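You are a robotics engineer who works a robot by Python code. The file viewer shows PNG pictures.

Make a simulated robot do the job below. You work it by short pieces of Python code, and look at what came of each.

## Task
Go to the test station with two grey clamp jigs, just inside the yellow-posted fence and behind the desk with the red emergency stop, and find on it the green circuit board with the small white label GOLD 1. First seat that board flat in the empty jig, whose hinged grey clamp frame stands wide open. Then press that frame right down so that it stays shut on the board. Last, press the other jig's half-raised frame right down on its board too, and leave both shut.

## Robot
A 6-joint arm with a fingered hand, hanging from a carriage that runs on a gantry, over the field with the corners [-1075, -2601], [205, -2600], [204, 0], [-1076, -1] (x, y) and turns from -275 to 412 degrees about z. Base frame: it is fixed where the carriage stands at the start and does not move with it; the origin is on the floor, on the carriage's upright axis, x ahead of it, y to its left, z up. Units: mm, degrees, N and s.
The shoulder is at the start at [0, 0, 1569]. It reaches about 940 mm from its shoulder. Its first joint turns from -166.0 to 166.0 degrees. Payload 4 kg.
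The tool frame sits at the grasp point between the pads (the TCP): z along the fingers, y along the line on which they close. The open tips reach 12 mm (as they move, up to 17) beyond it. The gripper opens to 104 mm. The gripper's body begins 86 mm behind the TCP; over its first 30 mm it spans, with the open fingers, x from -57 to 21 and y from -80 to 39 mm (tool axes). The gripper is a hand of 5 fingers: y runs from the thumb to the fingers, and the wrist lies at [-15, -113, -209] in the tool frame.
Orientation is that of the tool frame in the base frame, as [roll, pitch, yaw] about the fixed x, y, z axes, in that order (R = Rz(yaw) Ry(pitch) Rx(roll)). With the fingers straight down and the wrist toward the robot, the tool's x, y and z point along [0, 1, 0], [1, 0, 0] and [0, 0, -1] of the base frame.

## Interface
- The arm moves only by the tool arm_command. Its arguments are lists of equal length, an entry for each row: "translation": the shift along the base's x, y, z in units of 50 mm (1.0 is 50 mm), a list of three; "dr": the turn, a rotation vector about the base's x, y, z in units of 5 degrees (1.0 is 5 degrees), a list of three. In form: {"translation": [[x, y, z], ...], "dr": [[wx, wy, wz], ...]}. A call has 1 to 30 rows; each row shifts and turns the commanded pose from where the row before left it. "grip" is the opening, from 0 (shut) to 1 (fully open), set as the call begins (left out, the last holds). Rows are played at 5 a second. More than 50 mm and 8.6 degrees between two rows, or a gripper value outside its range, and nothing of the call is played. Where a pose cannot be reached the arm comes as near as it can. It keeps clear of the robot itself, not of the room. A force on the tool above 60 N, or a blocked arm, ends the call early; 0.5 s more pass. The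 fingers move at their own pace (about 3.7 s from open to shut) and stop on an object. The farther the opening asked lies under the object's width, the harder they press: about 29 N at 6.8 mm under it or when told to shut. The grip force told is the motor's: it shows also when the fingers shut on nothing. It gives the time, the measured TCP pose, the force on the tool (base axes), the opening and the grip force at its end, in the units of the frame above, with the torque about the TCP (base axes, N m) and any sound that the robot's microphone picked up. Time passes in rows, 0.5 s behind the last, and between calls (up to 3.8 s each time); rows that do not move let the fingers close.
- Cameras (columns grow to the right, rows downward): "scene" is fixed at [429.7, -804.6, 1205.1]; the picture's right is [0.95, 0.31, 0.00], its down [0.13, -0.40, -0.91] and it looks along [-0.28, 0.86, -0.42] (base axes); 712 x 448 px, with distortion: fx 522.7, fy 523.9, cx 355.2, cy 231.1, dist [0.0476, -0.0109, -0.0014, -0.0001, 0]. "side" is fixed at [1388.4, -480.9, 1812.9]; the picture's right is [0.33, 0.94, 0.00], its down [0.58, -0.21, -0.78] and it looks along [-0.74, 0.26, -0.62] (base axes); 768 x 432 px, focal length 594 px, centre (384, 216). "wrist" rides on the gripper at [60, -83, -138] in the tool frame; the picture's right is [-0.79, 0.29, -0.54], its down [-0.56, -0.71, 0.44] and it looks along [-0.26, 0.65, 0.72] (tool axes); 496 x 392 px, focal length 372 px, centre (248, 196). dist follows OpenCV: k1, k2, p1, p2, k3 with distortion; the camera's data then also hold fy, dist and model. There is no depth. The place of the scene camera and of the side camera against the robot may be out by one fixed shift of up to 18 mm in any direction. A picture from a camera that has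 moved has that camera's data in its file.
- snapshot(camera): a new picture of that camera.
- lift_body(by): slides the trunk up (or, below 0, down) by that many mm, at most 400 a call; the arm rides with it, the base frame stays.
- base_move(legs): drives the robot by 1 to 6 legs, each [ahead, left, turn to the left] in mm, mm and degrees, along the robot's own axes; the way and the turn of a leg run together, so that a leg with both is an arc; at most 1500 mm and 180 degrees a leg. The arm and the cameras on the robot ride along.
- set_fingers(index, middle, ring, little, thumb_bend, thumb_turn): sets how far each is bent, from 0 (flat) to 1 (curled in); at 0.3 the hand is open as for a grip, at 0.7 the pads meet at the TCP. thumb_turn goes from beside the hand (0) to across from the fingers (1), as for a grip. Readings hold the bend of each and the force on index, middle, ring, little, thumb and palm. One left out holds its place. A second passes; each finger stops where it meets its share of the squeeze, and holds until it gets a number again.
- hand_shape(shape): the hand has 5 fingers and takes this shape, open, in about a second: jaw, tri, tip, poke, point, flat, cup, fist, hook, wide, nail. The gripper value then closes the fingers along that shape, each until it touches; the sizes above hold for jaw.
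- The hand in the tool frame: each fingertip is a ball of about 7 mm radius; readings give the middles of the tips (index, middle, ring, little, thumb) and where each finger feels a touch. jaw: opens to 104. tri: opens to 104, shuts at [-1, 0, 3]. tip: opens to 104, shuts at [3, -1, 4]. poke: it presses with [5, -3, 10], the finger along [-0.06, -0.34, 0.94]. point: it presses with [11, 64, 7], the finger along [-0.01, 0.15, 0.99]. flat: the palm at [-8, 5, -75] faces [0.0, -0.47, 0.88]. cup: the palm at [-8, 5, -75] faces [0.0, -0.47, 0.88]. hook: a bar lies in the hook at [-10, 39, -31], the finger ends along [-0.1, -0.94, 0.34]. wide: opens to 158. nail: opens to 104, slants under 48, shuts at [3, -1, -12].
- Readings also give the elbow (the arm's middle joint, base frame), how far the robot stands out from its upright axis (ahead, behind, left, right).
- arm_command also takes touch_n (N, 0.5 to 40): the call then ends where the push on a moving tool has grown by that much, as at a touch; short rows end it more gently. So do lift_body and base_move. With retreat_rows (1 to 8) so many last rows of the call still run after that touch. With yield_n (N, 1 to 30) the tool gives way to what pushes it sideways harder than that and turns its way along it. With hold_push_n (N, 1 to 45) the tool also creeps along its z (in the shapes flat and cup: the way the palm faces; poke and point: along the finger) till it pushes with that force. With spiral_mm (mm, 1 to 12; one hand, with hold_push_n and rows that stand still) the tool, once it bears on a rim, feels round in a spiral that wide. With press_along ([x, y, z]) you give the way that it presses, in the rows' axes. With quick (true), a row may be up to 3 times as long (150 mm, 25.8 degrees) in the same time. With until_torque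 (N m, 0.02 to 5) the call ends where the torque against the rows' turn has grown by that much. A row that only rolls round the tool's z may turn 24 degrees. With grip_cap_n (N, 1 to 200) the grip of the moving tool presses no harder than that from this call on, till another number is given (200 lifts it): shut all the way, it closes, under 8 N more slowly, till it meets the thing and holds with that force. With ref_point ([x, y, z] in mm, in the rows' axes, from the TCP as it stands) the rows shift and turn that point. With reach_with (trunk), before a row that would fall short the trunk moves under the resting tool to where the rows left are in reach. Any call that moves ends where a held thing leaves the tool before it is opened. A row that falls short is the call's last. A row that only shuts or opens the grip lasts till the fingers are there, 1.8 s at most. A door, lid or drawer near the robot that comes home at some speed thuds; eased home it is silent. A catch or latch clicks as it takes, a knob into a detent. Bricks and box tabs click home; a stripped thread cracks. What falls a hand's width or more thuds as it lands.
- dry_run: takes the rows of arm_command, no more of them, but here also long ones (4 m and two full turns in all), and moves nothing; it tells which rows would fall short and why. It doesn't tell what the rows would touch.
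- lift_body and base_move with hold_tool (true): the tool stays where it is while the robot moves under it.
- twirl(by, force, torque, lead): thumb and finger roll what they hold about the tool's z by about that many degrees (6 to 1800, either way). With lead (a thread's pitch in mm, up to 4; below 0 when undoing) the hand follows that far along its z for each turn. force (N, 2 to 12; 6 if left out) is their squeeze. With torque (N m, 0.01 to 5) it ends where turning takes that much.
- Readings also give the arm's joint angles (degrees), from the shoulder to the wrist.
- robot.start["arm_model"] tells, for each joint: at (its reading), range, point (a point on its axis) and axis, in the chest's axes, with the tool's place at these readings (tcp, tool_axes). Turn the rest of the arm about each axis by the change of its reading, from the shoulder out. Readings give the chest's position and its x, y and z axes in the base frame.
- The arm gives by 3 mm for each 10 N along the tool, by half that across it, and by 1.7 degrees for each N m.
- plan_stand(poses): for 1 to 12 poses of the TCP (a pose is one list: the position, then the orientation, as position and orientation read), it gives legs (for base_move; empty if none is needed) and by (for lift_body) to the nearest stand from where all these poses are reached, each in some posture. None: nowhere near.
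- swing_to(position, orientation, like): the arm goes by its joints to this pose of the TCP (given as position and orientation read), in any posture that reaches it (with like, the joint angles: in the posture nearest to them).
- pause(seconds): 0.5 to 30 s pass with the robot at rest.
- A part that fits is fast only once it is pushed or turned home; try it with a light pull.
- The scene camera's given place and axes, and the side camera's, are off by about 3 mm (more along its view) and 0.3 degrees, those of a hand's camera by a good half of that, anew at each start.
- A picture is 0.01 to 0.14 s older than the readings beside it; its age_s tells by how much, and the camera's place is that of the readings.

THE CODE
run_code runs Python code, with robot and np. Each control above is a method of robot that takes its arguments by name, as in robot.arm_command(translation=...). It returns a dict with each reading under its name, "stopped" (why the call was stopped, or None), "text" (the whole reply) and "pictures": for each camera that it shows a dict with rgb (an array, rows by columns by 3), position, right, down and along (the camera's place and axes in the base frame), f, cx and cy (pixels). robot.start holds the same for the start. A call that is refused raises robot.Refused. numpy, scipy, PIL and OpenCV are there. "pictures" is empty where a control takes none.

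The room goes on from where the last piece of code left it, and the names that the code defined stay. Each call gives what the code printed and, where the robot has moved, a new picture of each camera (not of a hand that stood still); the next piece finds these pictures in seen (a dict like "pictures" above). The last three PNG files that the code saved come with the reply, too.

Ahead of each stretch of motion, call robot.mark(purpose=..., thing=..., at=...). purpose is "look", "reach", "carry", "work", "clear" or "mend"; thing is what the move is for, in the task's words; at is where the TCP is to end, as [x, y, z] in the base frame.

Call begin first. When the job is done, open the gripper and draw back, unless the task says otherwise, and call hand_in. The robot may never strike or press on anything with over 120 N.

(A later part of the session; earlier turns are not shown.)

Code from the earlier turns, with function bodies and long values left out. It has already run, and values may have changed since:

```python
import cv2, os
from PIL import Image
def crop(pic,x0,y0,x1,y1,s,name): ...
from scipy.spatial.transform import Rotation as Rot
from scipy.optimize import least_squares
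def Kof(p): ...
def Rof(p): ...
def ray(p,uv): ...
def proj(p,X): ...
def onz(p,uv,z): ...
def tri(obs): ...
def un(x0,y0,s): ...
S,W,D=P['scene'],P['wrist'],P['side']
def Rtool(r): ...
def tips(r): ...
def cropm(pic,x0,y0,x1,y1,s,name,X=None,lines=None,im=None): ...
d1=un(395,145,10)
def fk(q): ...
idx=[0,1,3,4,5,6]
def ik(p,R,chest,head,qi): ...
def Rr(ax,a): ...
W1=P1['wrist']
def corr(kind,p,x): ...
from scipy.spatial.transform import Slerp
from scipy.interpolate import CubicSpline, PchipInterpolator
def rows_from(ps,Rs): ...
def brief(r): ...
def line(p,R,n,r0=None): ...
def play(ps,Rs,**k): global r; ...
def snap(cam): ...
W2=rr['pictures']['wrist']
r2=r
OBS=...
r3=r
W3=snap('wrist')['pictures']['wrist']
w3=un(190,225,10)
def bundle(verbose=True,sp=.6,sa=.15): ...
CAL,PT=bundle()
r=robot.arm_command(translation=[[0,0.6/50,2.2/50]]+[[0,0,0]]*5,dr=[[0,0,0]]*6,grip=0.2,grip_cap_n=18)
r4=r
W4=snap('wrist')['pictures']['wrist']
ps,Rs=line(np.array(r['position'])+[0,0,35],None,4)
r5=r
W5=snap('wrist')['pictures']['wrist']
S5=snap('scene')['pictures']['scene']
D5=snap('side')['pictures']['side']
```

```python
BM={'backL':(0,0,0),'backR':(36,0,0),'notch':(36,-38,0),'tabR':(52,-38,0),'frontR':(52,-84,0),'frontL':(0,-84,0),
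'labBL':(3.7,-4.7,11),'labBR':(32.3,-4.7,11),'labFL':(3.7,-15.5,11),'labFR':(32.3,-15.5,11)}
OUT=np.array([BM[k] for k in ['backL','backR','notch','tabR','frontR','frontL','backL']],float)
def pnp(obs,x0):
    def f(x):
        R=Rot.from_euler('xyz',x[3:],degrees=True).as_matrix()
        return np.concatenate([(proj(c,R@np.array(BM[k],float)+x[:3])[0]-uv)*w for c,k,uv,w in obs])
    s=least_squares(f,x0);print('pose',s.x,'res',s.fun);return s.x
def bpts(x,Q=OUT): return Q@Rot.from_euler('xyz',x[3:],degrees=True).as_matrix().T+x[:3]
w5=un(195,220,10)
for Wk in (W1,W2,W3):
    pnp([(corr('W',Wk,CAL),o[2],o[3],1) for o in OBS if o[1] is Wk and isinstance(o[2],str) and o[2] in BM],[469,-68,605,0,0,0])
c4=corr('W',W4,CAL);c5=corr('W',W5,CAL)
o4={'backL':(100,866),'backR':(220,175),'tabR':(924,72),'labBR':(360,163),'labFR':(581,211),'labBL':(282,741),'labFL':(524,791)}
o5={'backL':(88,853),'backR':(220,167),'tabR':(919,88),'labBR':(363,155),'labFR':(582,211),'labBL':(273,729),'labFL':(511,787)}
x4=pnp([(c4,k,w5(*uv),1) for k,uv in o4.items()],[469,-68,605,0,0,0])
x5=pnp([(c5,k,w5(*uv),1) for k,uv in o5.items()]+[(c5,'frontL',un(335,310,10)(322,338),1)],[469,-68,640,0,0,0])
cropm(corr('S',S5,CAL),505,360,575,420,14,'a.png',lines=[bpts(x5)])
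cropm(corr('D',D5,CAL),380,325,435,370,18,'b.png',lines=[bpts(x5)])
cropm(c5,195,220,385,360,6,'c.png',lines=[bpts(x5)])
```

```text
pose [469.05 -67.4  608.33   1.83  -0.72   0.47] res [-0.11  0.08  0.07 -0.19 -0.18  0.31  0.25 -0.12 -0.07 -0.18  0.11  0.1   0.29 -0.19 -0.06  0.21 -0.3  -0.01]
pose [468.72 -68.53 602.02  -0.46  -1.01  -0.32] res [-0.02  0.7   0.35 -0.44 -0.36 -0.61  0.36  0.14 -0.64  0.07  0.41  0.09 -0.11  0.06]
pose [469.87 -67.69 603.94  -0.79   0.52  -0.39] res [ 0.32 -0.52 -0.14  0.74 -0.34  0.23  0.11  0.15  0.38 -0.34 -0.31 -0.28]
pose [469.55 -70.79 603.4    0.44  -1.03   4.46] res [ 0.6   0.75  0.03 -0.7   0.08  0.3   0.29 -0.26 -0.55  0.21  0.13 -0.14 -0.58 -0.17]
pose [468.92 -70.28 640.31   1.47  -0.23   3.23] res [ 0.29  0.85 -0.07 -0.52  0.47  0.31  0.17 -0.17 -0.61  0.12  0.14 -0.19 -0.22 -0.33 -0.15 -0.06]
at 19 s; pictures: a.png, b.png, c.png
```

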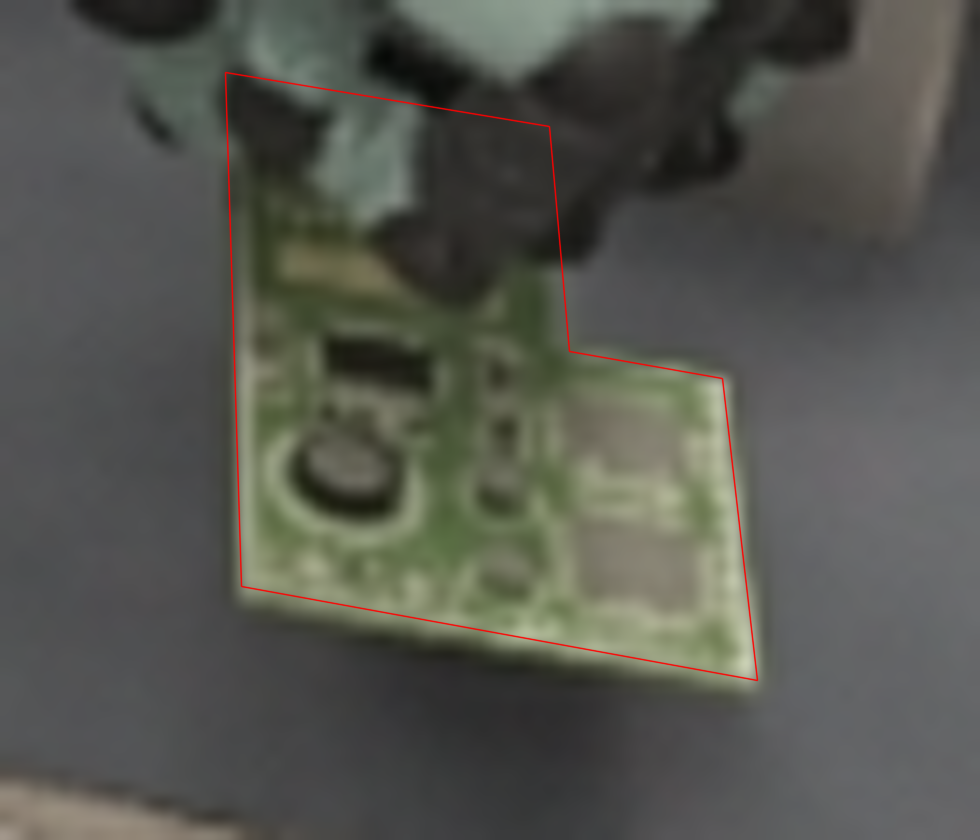

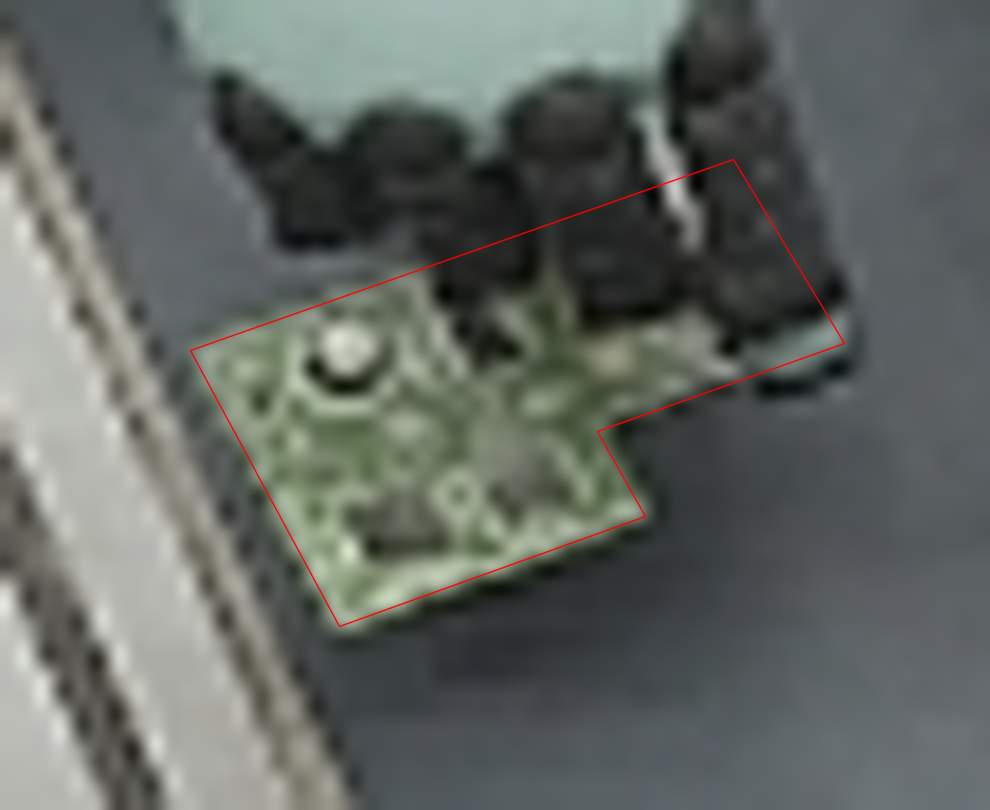

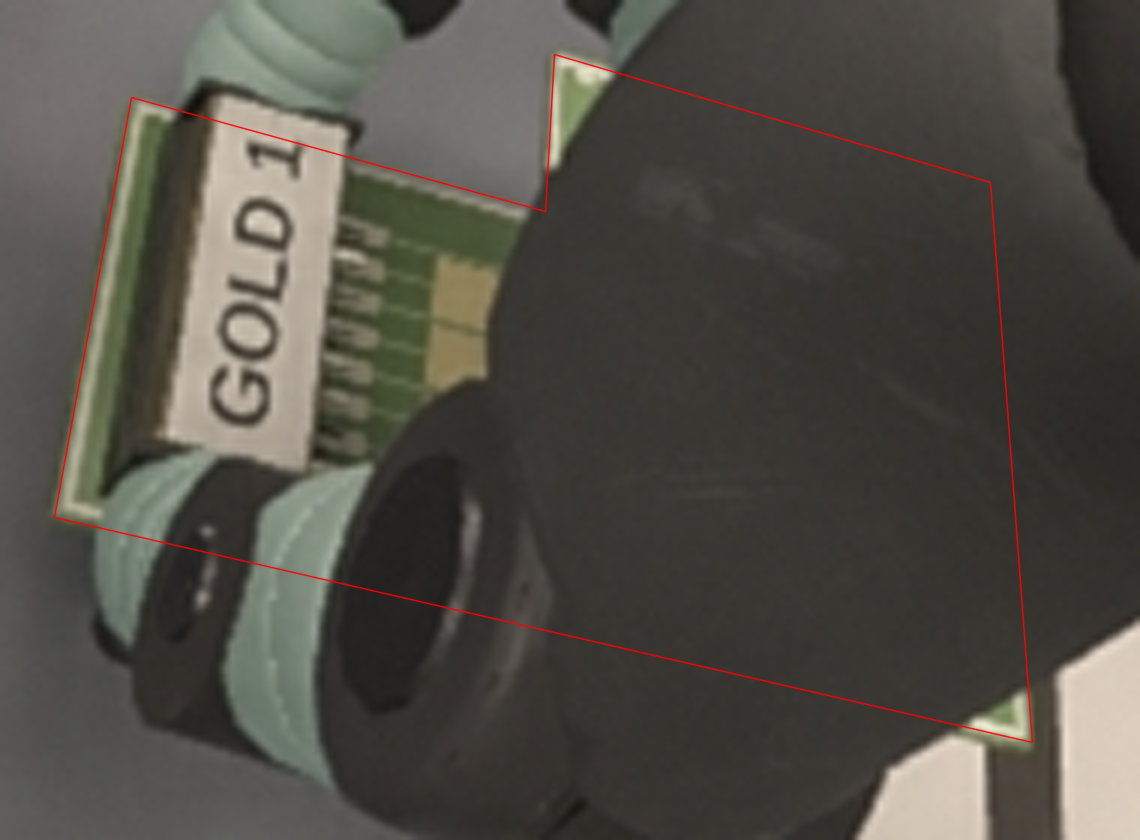

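```python
def Rb(x): return Rot.from_euler('xyz',x[3:],degrees=True).as_matrix()
def tool_for(xb_target,xb_now,rnow):
    dR=Rb(xb_target)@Rb(xb_now).T
    return np.array(xb_target[:3])+dR@(np.array(rnow['position'])-xb_now[:3]),dR@Rtool(rnow)
def spline(way,R1,n,rot=(0,1),r0=None):
    r0=r0 or r
    Pw=np.array([r0['position']]+[list(w) for w in way],float)
    d=np.r_[0,np.cumsum(np.linalg.norm(np.diff(Pw,axis=0),axis=1))];d/=d[-1]
    cs=PchipInterpolator(d,Pw)
    u=np.linspace(0,1,n+1);s=np.clip(0.45*u+0.55*(1-np.cos(np.pi*u))/2,0,1)
    a=np.clip((u-rot[0])/(rot[1]-rot[0]),0,1);a=np.clip(0.5*a+0.5*(1-np.cos(np.pi*a))/2,0,1)
    return cs(s),Slerp([0,1],Rot.from_matrix([Rtool(r0),R1]))(a).as_matrix()
xh=np.array([178,46,785,0,0,90.])
ph,Rh=tool_for(xh,x5,r5);print(ph,Rh.T)
ps,Rs=spline([(465,-78,735),(385,-55,790),(285,5,798),ph],Rh,20,rot=(0.1,1))
q=np.array(r['joint angles']);ch=np.array(r['chest position'])
for p_,R_ in list(zip(ps,Rs))[::2]:
    q,e,pp,sv=ik(p_,R_,ch,0,q);print(p_,q[idx],round(e,1),'elbow',pp[3],'j4',pp[4])
tr,dr=rows_from(ps,Rs);d=robot.dry_run(translation=tr,dr=dr)['text'];print(d)
if 'every row is in reach' in d: play(ps,Rs)
```

```text
[190.68  61.91 795.06] [[-0.95  0.21  0.22]
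 [ 0.21  0.98 -0.04]
 [-0.23  0.01 -0.97]]
[485.5 -82.3 650.1] [-31.24   0.09  58.44  13.51 -22.49  35.83] 0.0 elbow [ 143.13 -248.61 1053.31] j4 [ 305.75 -150.03  892.81]
[483.39 -81.88 677.37] [-31.81  -3.19  67.91  14.61 -28.57  34.45] 0.0 elbow [ 124.62 -259.64 1051.75] j4 [ 300.02 -150.91  912.7 ]
[474.72 -80.1  712.06] [-29.01  -7.33  79.16   9.3  -34.78  28.81] 0.0 elbow [ 101.17 -273.57 1051.54] j4 [ 295.34 -165.98  939.09]
[457.55 -76.27 746.11] [-25.08 -11.15  89.17   0.26 -40.62  23.87] 0.0 elbow [  78.09 -283.56 1053.1 ] j4 [ 289.   -184.93  965.27]
[415.94 -65.21 778.8 ] [-23.21 -16.24  99.36 -10.34 -45.82  21.43] 0.0 elbow [  47.09 -295.58 1057.76] j4 [ 267.43 -201.16  990.99]
[368.33 -47.49 792.32] [-23.   -19.62 104.29 -21.26 -47.65  19.91] 0.0 elbow [  26.91 -303.87 1062.49] j4 [ 249.19 -209.6  1002.21]
[322.16 -19.14 796.79] [-27.41 -20.64 105.8  -28.41 -48.44  18.93] 0.0 elbow [  24.14 -313.18 1064.15] j4 [ 238.95 -201.86 1005.94]
[278.75   8.76 798.  ] [-33.66 -20.16 105.7  -33.57 -49.09  18.31] 0.0 elbow [  32.06 -320.63 1063.36] j4 [ 233.8  -186.4  1006.73]
[241.22  31.38 797.61] [-39.56 -18.74 104.64 -37.95 -49.7   17.95] 0.0 elbow [  44.86 -322.64 1061.13] j4 [ 232.   -168.15 1006.03]
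[211.41  49.38 796.49] [-44.68 -16.83 103.04 -41.27 -50.2   17.78] 0.0 elbow [  58.69 -319.67 1058.5 ] j4 [ 231.49 -148.87 1004.69]
[190.68  61.91 795.06] [-48.33 -15.07 101.41 -43.62 -50.5   17.63] 0.0 elbow [  69.68 -314.3  1056.43] j4 [ 231.35 -132.76 1003.2 ]
every row is in reach
fingertips at the last pose, as now bent (base frame): [[188.0, 82.0, 792.0], [213.0, 56.0, 848.0], [231.0, 51.0, 851.0], [246.0, 44.0, 853.0], [188.0, 42.0, 792.0]]
stopped None | t 23.0 pos [192.9, 60.5, 793.2] ori [-177.5, -12.8, 167.2] F [0.1, -0.7, -0.6] w 27.7 gf 17.7 ff [16.2, 0.1, 0.0, 0.0, 16.2, 0.0]
at 23 s; pictures: scene, wrist, side
```

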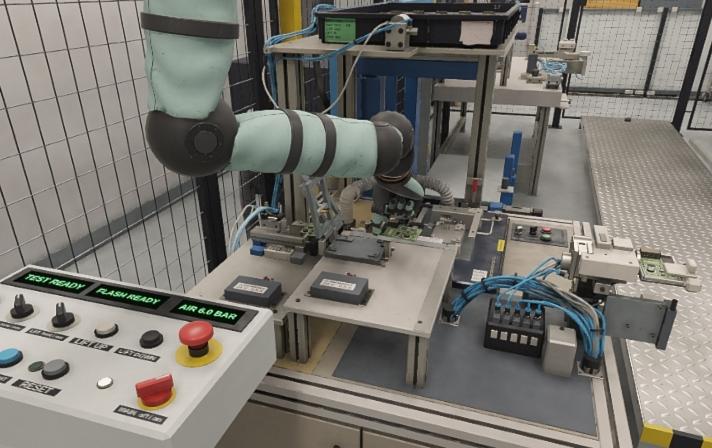

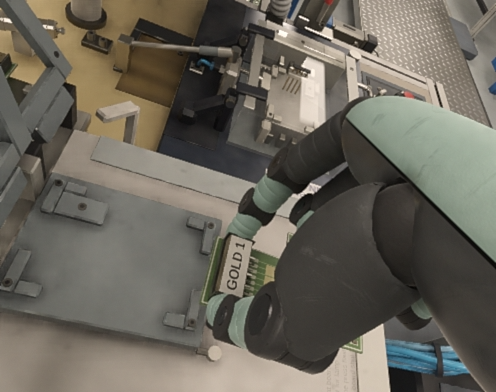

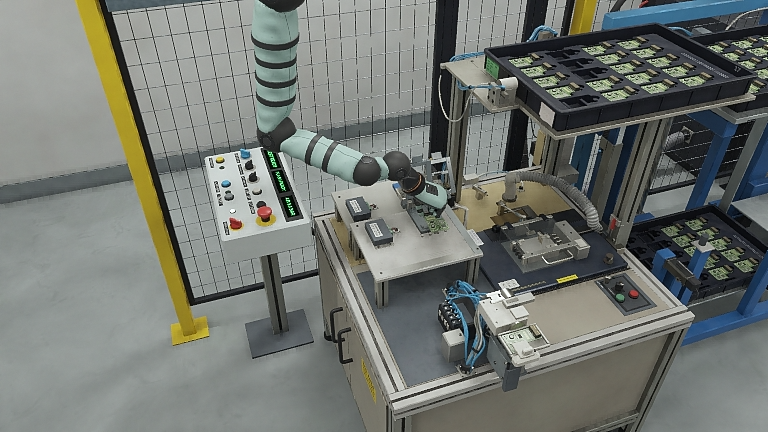

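```python
def avsnap(cam,n=5):
    L=[snap(cam)['pictures'][cam] for i in range(n)]
    p=dict(L[-1]);p['rgb']=np.mean([l['rgb'].astype(np.float32) for l in L],axis=0);return p
r6=r;W6=avsnap('wrist');S6=avsnap('scene');D6=avsnap('side')
print(r['fingertips'],r['touch'])
E=lambda p,a=40,g=1.7:(p['rgb']-a)*g
cropm(W6,0,160,240,370,5,'a.png',im=E(W6))
cropm(W6,0,165,120,310,8,'b.png',im=E(W6))
cropm(W6,145,200,245,360,7,'c.png',im=E(W6))
```

```text
[[7.4, 18.8, 2.9], [-9.8, -2.8, -57.7], [-27.7, -3.4, -66.3], [-43.3, -7.4, -71.6], [1.2, -20.7, 2.2]] [[6.5, 14.7, 4.6], None, None, None, [2.1, -16.4, 2.1]]
at 23 s; pictures: a.png, b.png, c.png
```

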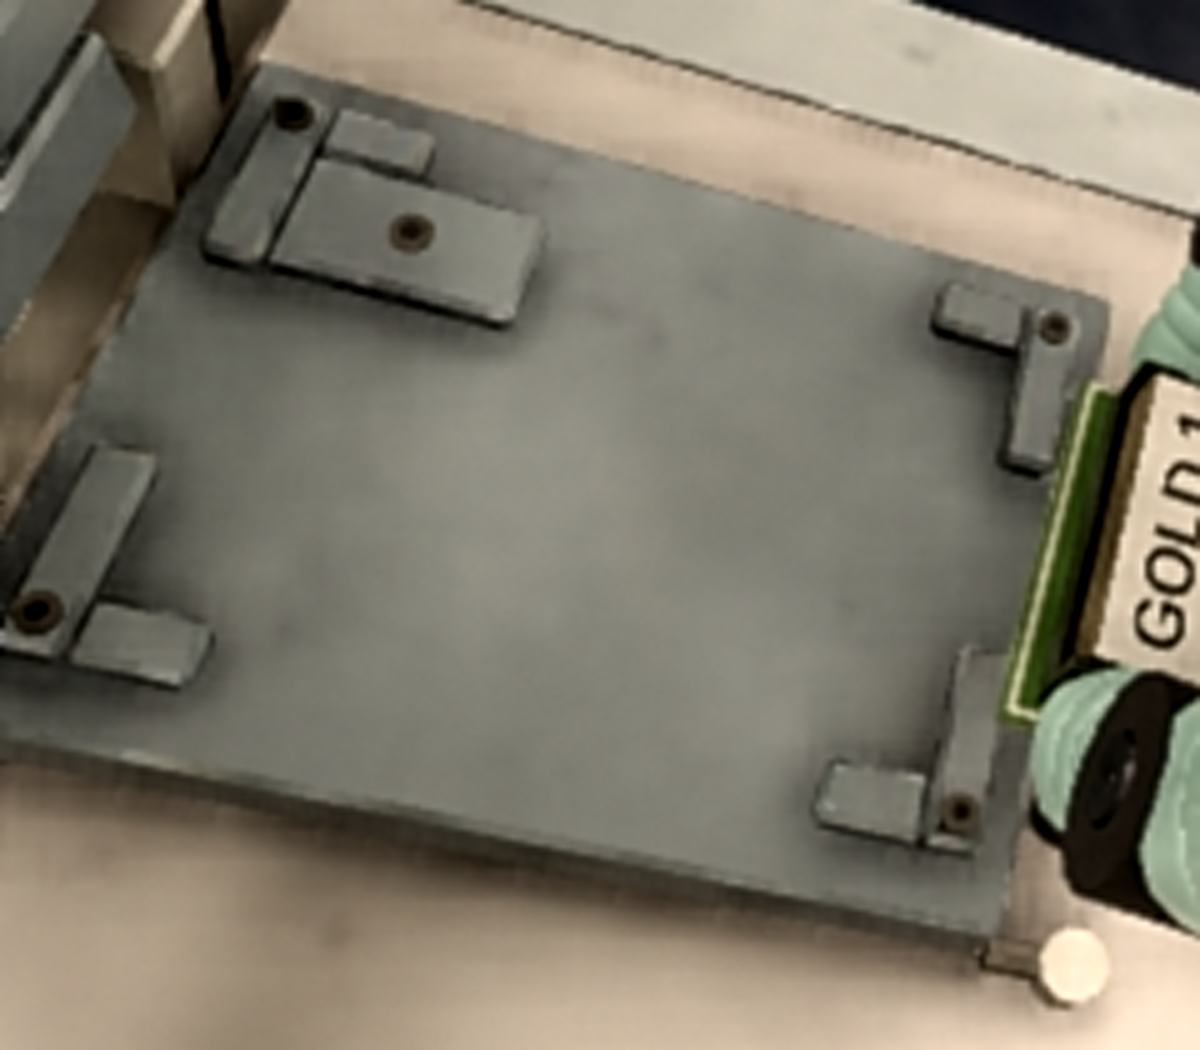

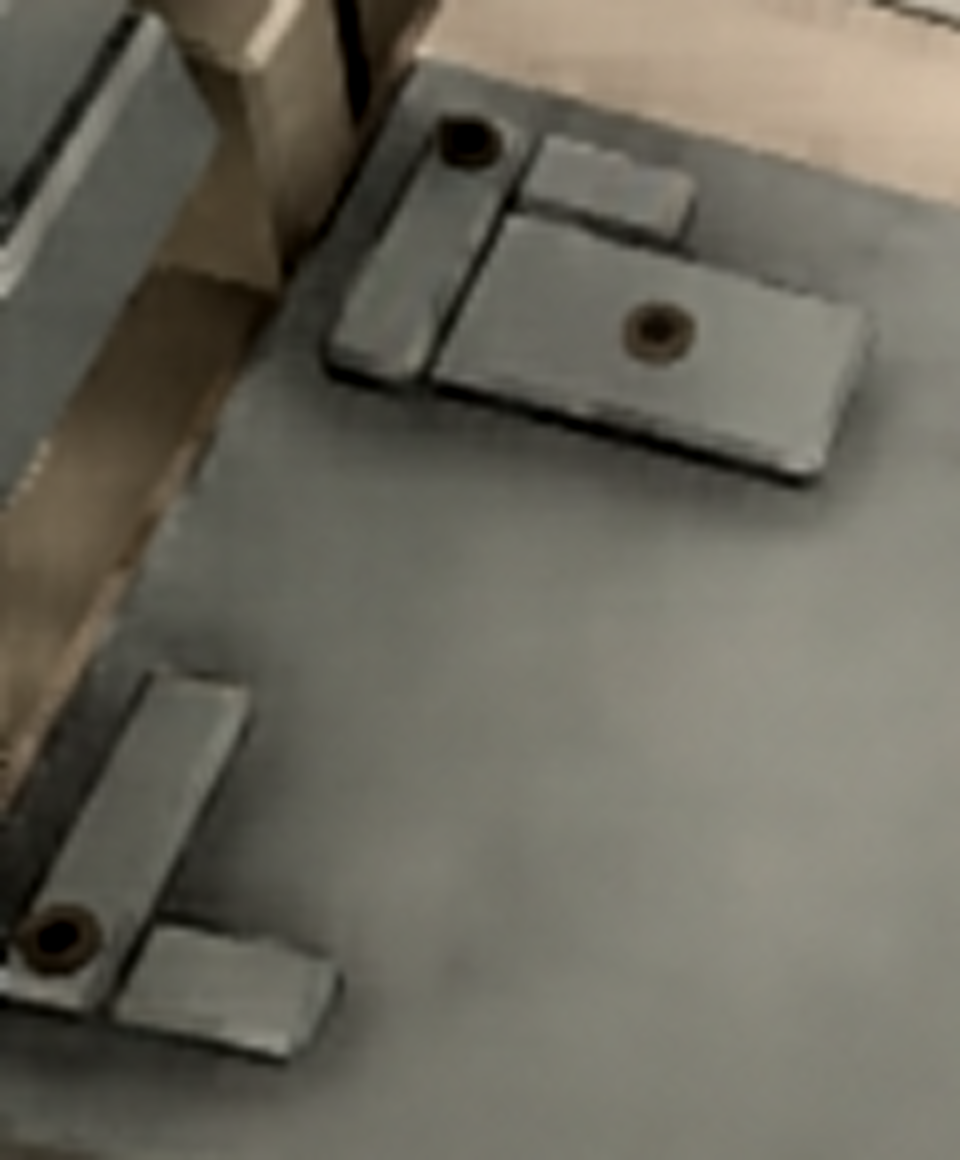

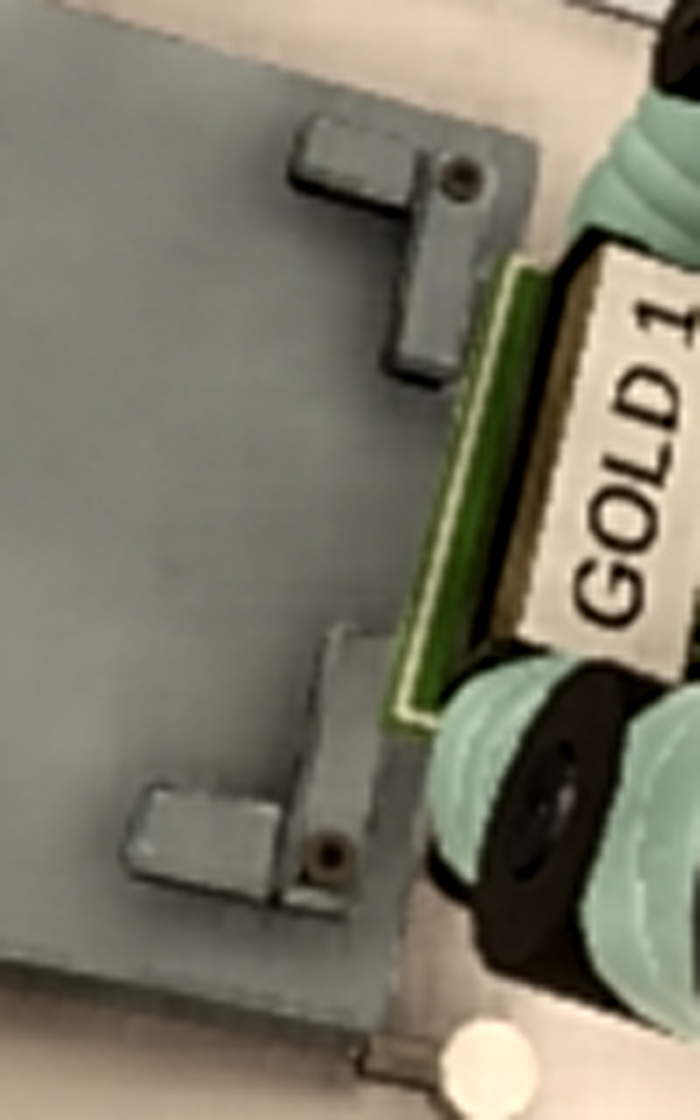

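```python
wb=un(0,165,8);wc=un(145,200,7);sj=un(315,220,13)
OBS+=[('W',W6,'sA',wb(58,938),.4),('W',W6,'sB',wb(467,141),.4),('W',W6,'sN',wb(659,332),.4),('W',W6,'sC',wc(463,179),.4),('W',W6,'sD',wc(329,857),.4),('W',W6,'knob',wc(490,1068),.5),
('S',S,'sA',sj(193,354),.5),('S',S,'sN',sj(410,233),.5),('S',S,'sD',sj(790,447),.5),('S',S,'sC',sj(903,267),.6),('S',S,'knob',sj(890,567),.8),
('D',D,'sA',d1(165,637),.7),('D',D,'sN',d1(350,630),.7),('D',D,'sD',d1(283,826),.7),('D',D,'knob',d1(272,902),.7)]
CAL,PT=bundle()
def rect(c,x0,x1,y0,y1,z,s,name,im=None,lines=None,grid=10):
    xs=np.arange(x0,x1,1/s);ys=np.arange(y1,y0,-1/s)
    X,Y=np.meshgrid(xs,ys);Q=np.c_[X.ravel(),Y.ravel(),np.full(X.size,z)]
    cc=(Q-c['position'])@Rof(c).T
    uv=(np.c_[c['cx']+c['f']*cc[:,0]/cc[:,2],c['cy']+c['f']*cc[:,1]/cc[:,2]] if 'dist' not in c else proj(c,Q)).reshape(X.shape+(2,)).astype(np.float32)
    o=np.clip(cv2.remap(c['rgb'] if im is None else im,uv[...,0],uv[...,1],cv2.INTER_CUBIC),0,255).astype(np.uint8).copy()
    for x in range(int(x0),int(x1),grid):
        cv2.line(o,(int((x-x0)*s),0),(int((x-x0)*s),10),(255,255,0),1);cv2.putText(o,str(x),(int((x-x0)*s)+2,22),0,.4,(255,255,0))
    for y in range(int(y0),int(y1),grid):
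        cv2.line(o,(0,int((y1-y)*s)),(10,int((y1-y)*s)),(255,255,0),1);cv2.putText(o,str(y),(12,int((y1-y)*s)+4),0,.4,(255,255,0))
    for L in lines or []:
        for a,b in zip(L[:-1],L[1:]): cv2.line(o,(int(round((a[0]-x0)*s)),int(round((y1-a[1])*s))),(int(round((b[0]-x0)*s)),int(round((y1-b[1])*s))),(255,0,0),1,cv2.LINE_AA)
    Image.fromarray(o).save(name)
c6=corr('W',W6,CAL)
zs=np.mean([PT[k][2] for k in ('sA','sN','sC','sD')]);print(zs)
rect(c6,70,210,30,140,zs-1,8,'a.png',im=E(W6))
cropm(W6,195,220,305,320,10,'b.png')
cropm(W6,330,315,390,365,10,'c.png')
```

```text
cal [-6.01, -6.35, 4.01, -1.09, 0.47, -0.06, 0.1, 0.01, 0.09, 0.51, -0.1, -3.53, 0.1, 0.06, -0.17, -0.83, 0.77, -0.31, 0.06, 0.03, 0.08] rms 0.40434444866433816
[[ 0.08  0.11 -0.01  0.07 -0.04  0.04]
 [-0.11  0.22  0.09  0.1   0.02  0.05]
 [-0.12 -0.6   0.13 -0.17  0.07 -0.  ]
 [-0.02  0.46 -0.22  0.04 -0.02  0.  ]
 [-0.03 -0.02 -0.02 -0.01  0.01 -0.01]]
backL [469.17 -67.55 605.1 ] [0.9  0.64 2.04]
backR [504.73 -67.91 604.46] [0.79 0.61 1.33]
boxscrew [529.15  10.45 673.93] [0.96 0.84 1.17]
cap2 [-20.3  180.27 702.98] [4.06 5.15 4.27]
fr1 topB [ 52.92 122.22 868.9 ] [3.26 4.43 3.06]
fr1 topF [ 60.12  38.39 876.98] [3.15 4.16 2.96]
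fr2 botB [ 60.44 209.16 738.58] [3.54 4.88 3.88]
fr2 lugB [ 67.58 190.34 729.59] [3.47 4.8  3.87]
frontL [ 469.16 -151.61  605.55] [0.78 0.7  1.44]
frontR [ 521.14 -151.43  605.01] [0.82 0.71 1.4 ]
hingeB [ 76.86 111.33 753.77] [3.24 4.46 3.58]
hingeF [ 72.81  52.31 751.5 ] [3.18 4.29 3.53]
jig BR [183.78 127.14 730.02] [2.78 4.17 3.57]
jig FL [ 81.58  40.42 731.11] [3.14 4.25 3.61]
jig FR [191.62  41.71 731.22] [2.54 3.87 3.31]
knob [202.28  40.18 727.06] [0.93 1.2  1.97]
labBL [473.02 -72.41 614.47] [0.83 0.62 1.77]
labBR [501.14 -72.27 615.79] [0.77 0.6  1.26]
labFL [472.35 -83.14 616.19] [0.75 0.61 1.32]
labFR [501.17 -83.31 615.89] [0.76 0.6  1.23]
notch [ 504.96 -105.53  604.28] [0.77 0.64 1.28]
plate BR [323.   171.33 720.75] [2.29 3.86 3.28]
post top [197.77  82.   749.91] [2.56 3.95 3.25]
sA [ 89.1   50.58 738.89] [1.19 1.31 2.12]
sC [183.91 113.12 739.11] [0.95 1.86 2.35]
sD [183.91  50.57 738.66] [0.87 1.22 1.79]
sN [106.6  102.59 738.24] [1.14 1.77 2.35]
screwFL [  94.95 -120.34  721.99] [2.92 3.76 3.56]
screwFR [ 306.12 -120.66  723.14] [1.81 3.1  2.91]
shelf FL [-106.23  210.89 1087.07] [4.2  5.03 2.66]
shelf FR [ 363.98  303.54 1088.63] [2.18 3.69 2.24]
tab1 B [ 43.94  97.39 888.69] [3.26 4.36 2.95]
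tab1 F [ 43.94  66.77 889.14] [3.23 4.27 2.91]
tab2 B [-12.73 184.21 847.36] [3.8  4.91 3.42]
tab2 F [-11.98 152.16 848.83] [3.75 4.8  3.37]
tabR [ 521.19 -105.49  605.57] [0.79 0.64 1.26]
unit FL [540.72  44.24 791.49] [1.54 2.79 2.32]
unit FR [627.04  43.81 792.59] [1.51 2.6  2.19]
738.7230891187335
at 23 s; pictures: a.png, b.png, c.png
```

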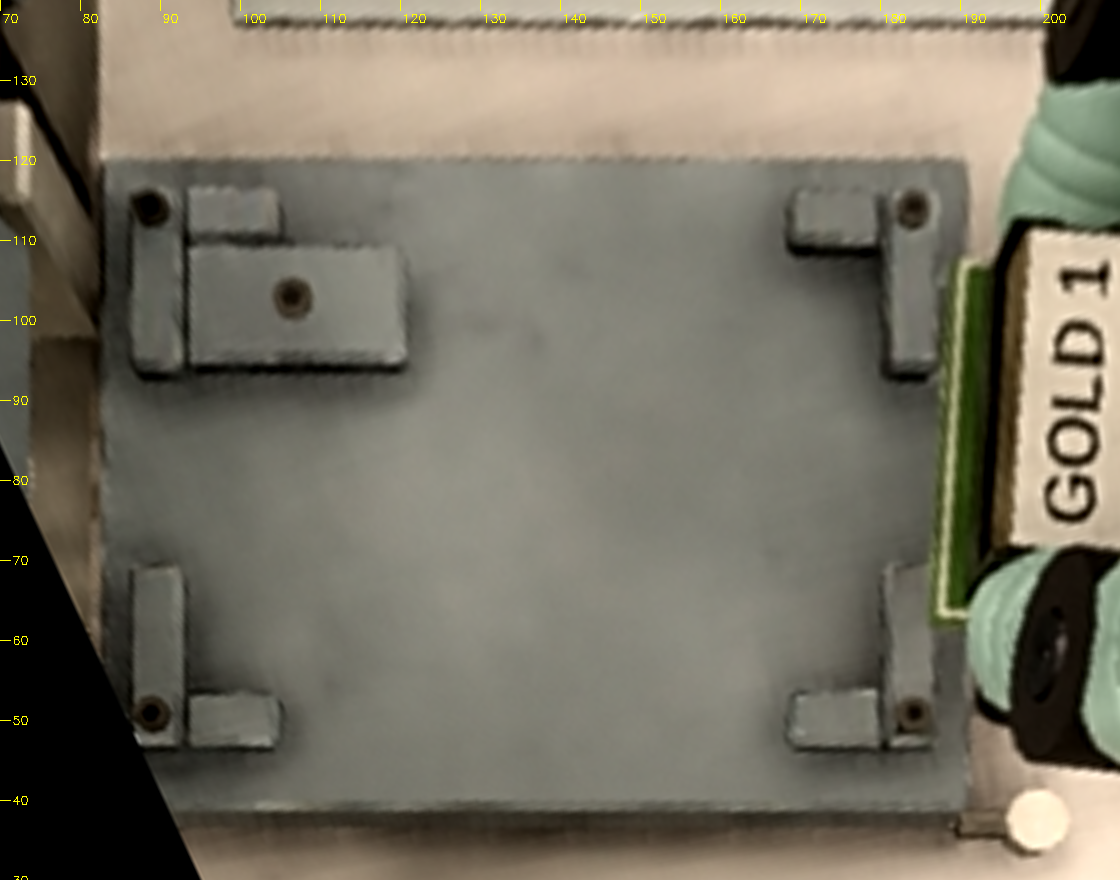

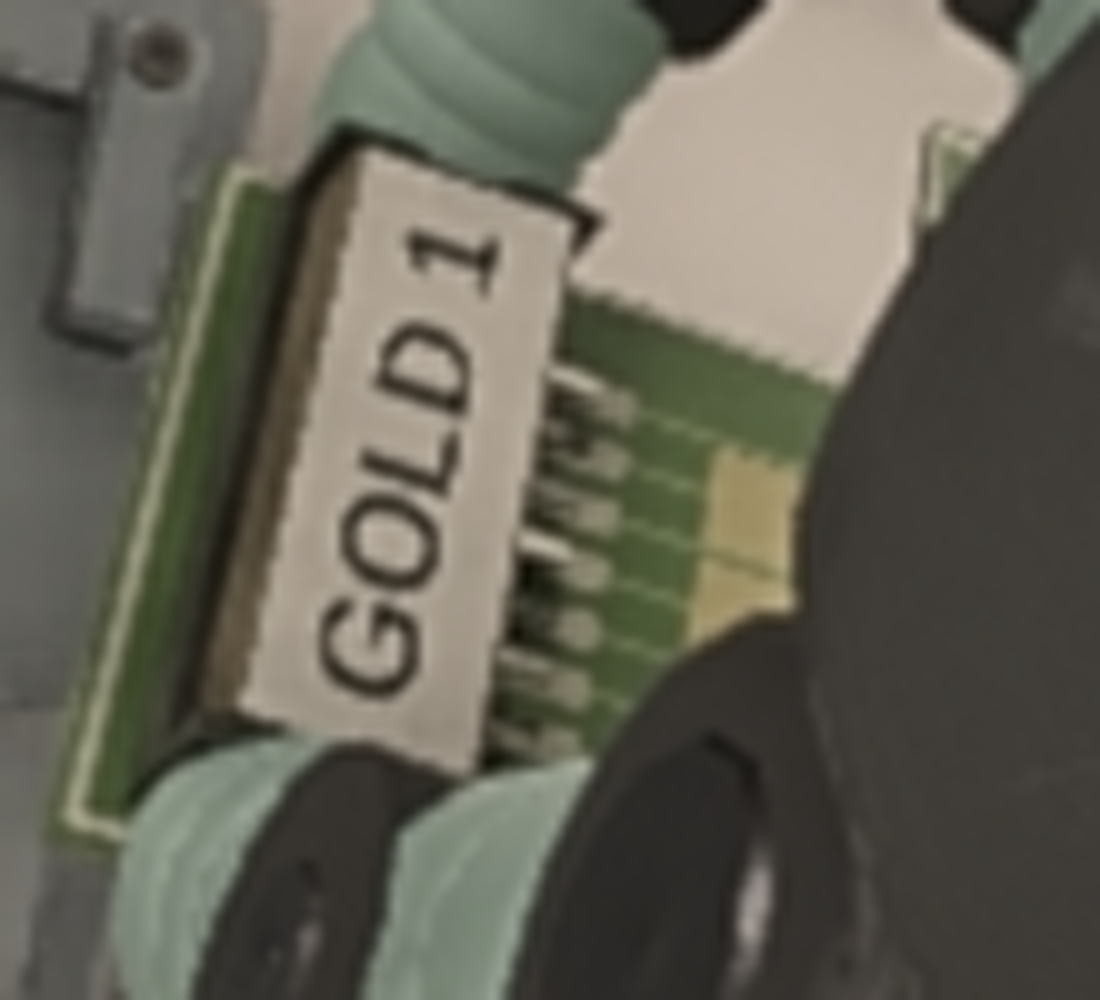

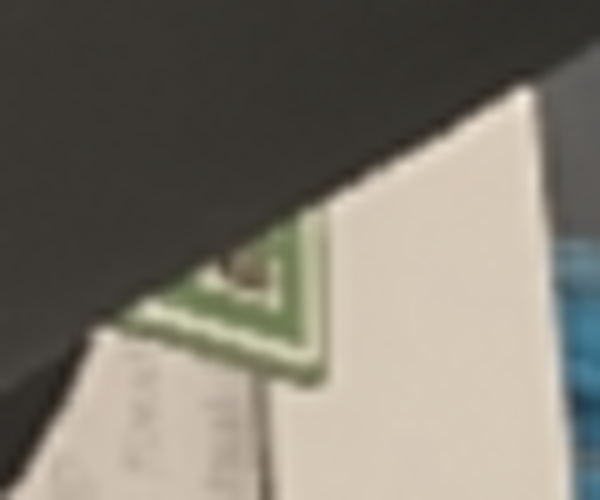

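```python
o6={'backL':(59,826),'backR':(226,160),'tabR':(928,128),'labBR':(367,146),'labFR':(578,219),'labBL':(238,706),'labFL':(472,779)}
x6=pnp([(c6,k,w5(*uv),1) for k,uv in o6.items()]+[(c6,'frontL',un(330,315,10)(326,372),1)],[178,46,785,0,0,90])
xt=np.array([136.6-42,81.7-26,752,0,0,90.])
pt_,Rt_=tool_for(xt,x6,r6);print(pt_,Rt_.T)
print('camera at',pt_+Rt_@[61,-84,-140],'knuckle',pt_+Rt_@[24,30,-70],pt_+Rt_@[20,35,-25],pt_+Rt_@[24,-50,-100])
cropm(corr('S',S6,CAL),360,195,440,255,12,'a.png',lines=[bpts(x6)])
cropm(corr('D',D6,CAL),405,195,460,245,16,'b.png',lines=[bpts(x6)])
cropm(c6,0,0,130,260,4,'c.png',im=E(W6,10,1.5))
```

```text
pose [178.37  46.64 783.61   0.51   0.91  86.37] res [-0.43  0.6  -0.01 -0.5   0.49  0.28  0.03  0.28 -0.38  0.09  0.4  -0.21  0.04 -0.34 -0.1  -0.18]
[108.13  70.3  761.94] [[-0.96  0.15  0.22]
 [ 0.15  0.99 -0.03]
 [-0.22  0.01 -0.98]]
camera at [ 67.04  -4.52 913.89] knuckle [104.65 103.07 834.68] [ 99.5  107.74 789.76] [ 99.16  23.77 866.01]
at 23 s; pictures: a.png, b.png, c.png
```

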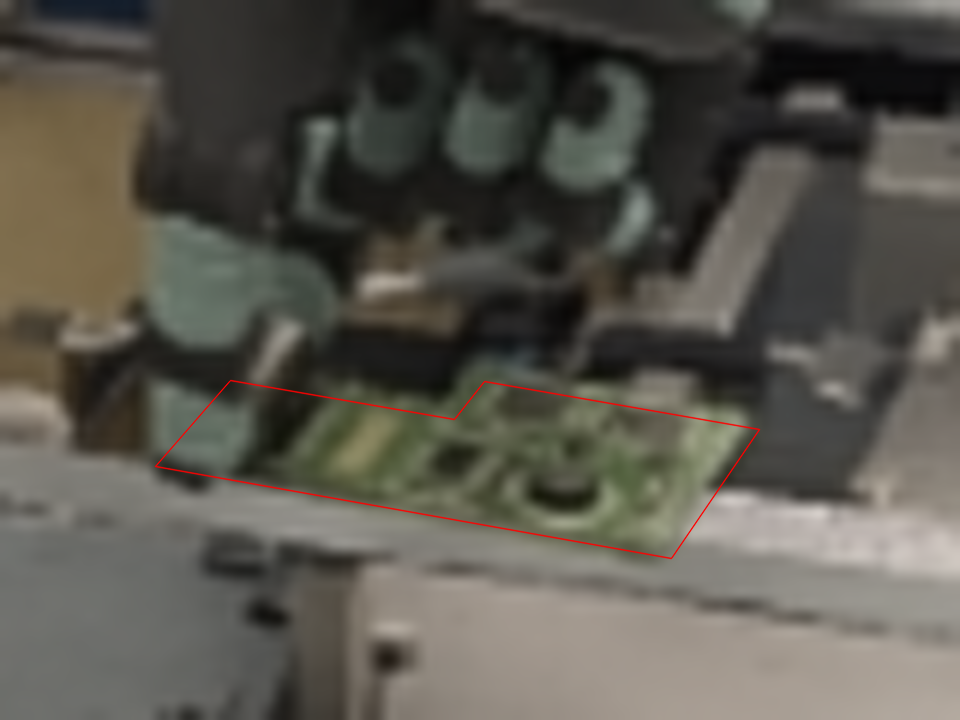

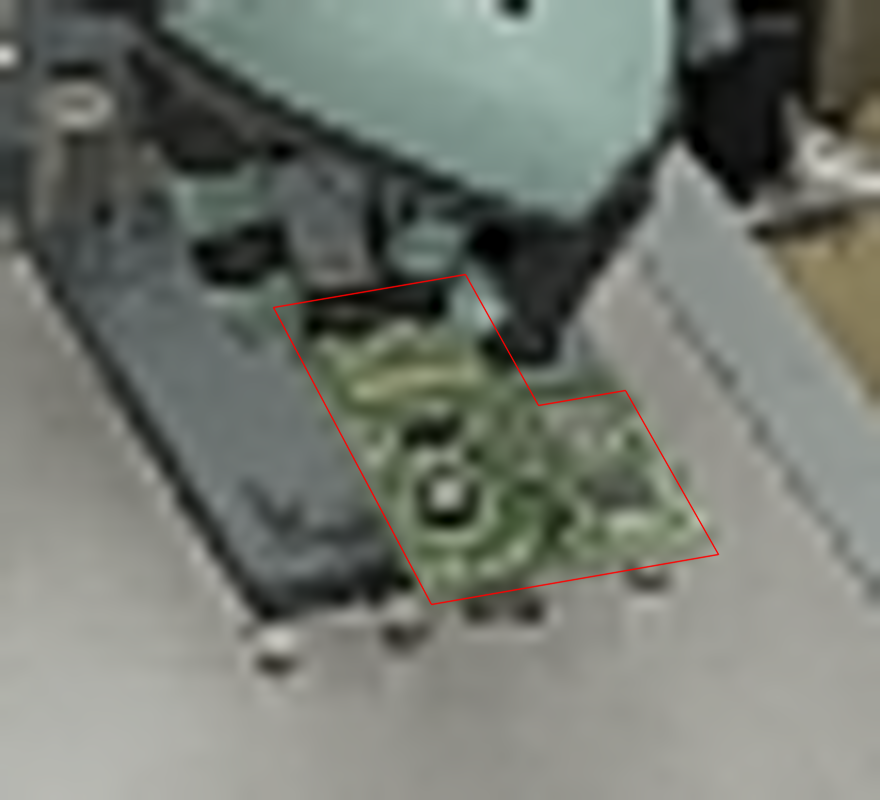

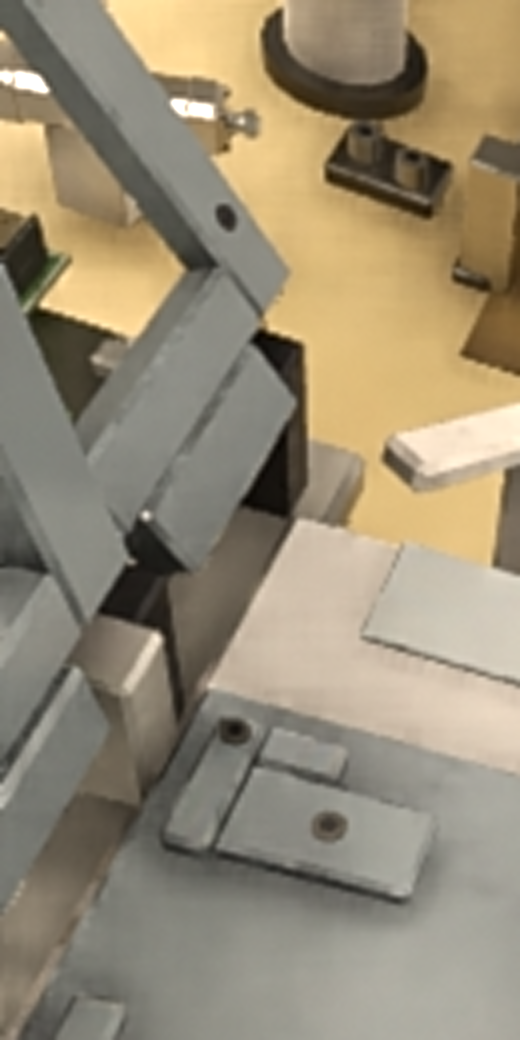

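```python
xt=np.array([136.6-42,81.7-26,750,0,0,90.])
pt_,Rt_=tool_for(xt,x6,r6)
ps,Rs=spline([(125,68,780),pt_],Rt_,8,rot=(0,.8))
play(ps,Rs);print(r['fingertips'],r['touch'])
r7=r;W7=avsnap('wrist');S7=avsnap('scene')
cropm(W7,195,220,305,320,10,'b.png')
cropm(W7,320,310,390,370,10,'c.png')
cropm(W7,150,190,390,380,5,'a.png',im=E(W7,10,1.5))
```

```text
stopped None | t 25.1 pos [106.8, 71.2, 759.8] ori [-178.8, -12.6, 171.2] F [-0.7, 0.1, -0.2] w 27.6 gf 18.4 ff [15.9, 0.0, 0.0, 0.0, 15.9, 0.1]
[[7.4, 18.8, 2.9], [-9.8, -2.8, -57.7], [-27.7, -3.4, -66.3], [-43.3, -7.4, -71.6], [-1.4, -20.1, 2.0]] [[5.6, 14.9, 3.9], None, None, None, [-0.1, -15.5, 2.3]]
at 25 s; pictures: scene, wrist, side, b.png, c.png, a.png
```

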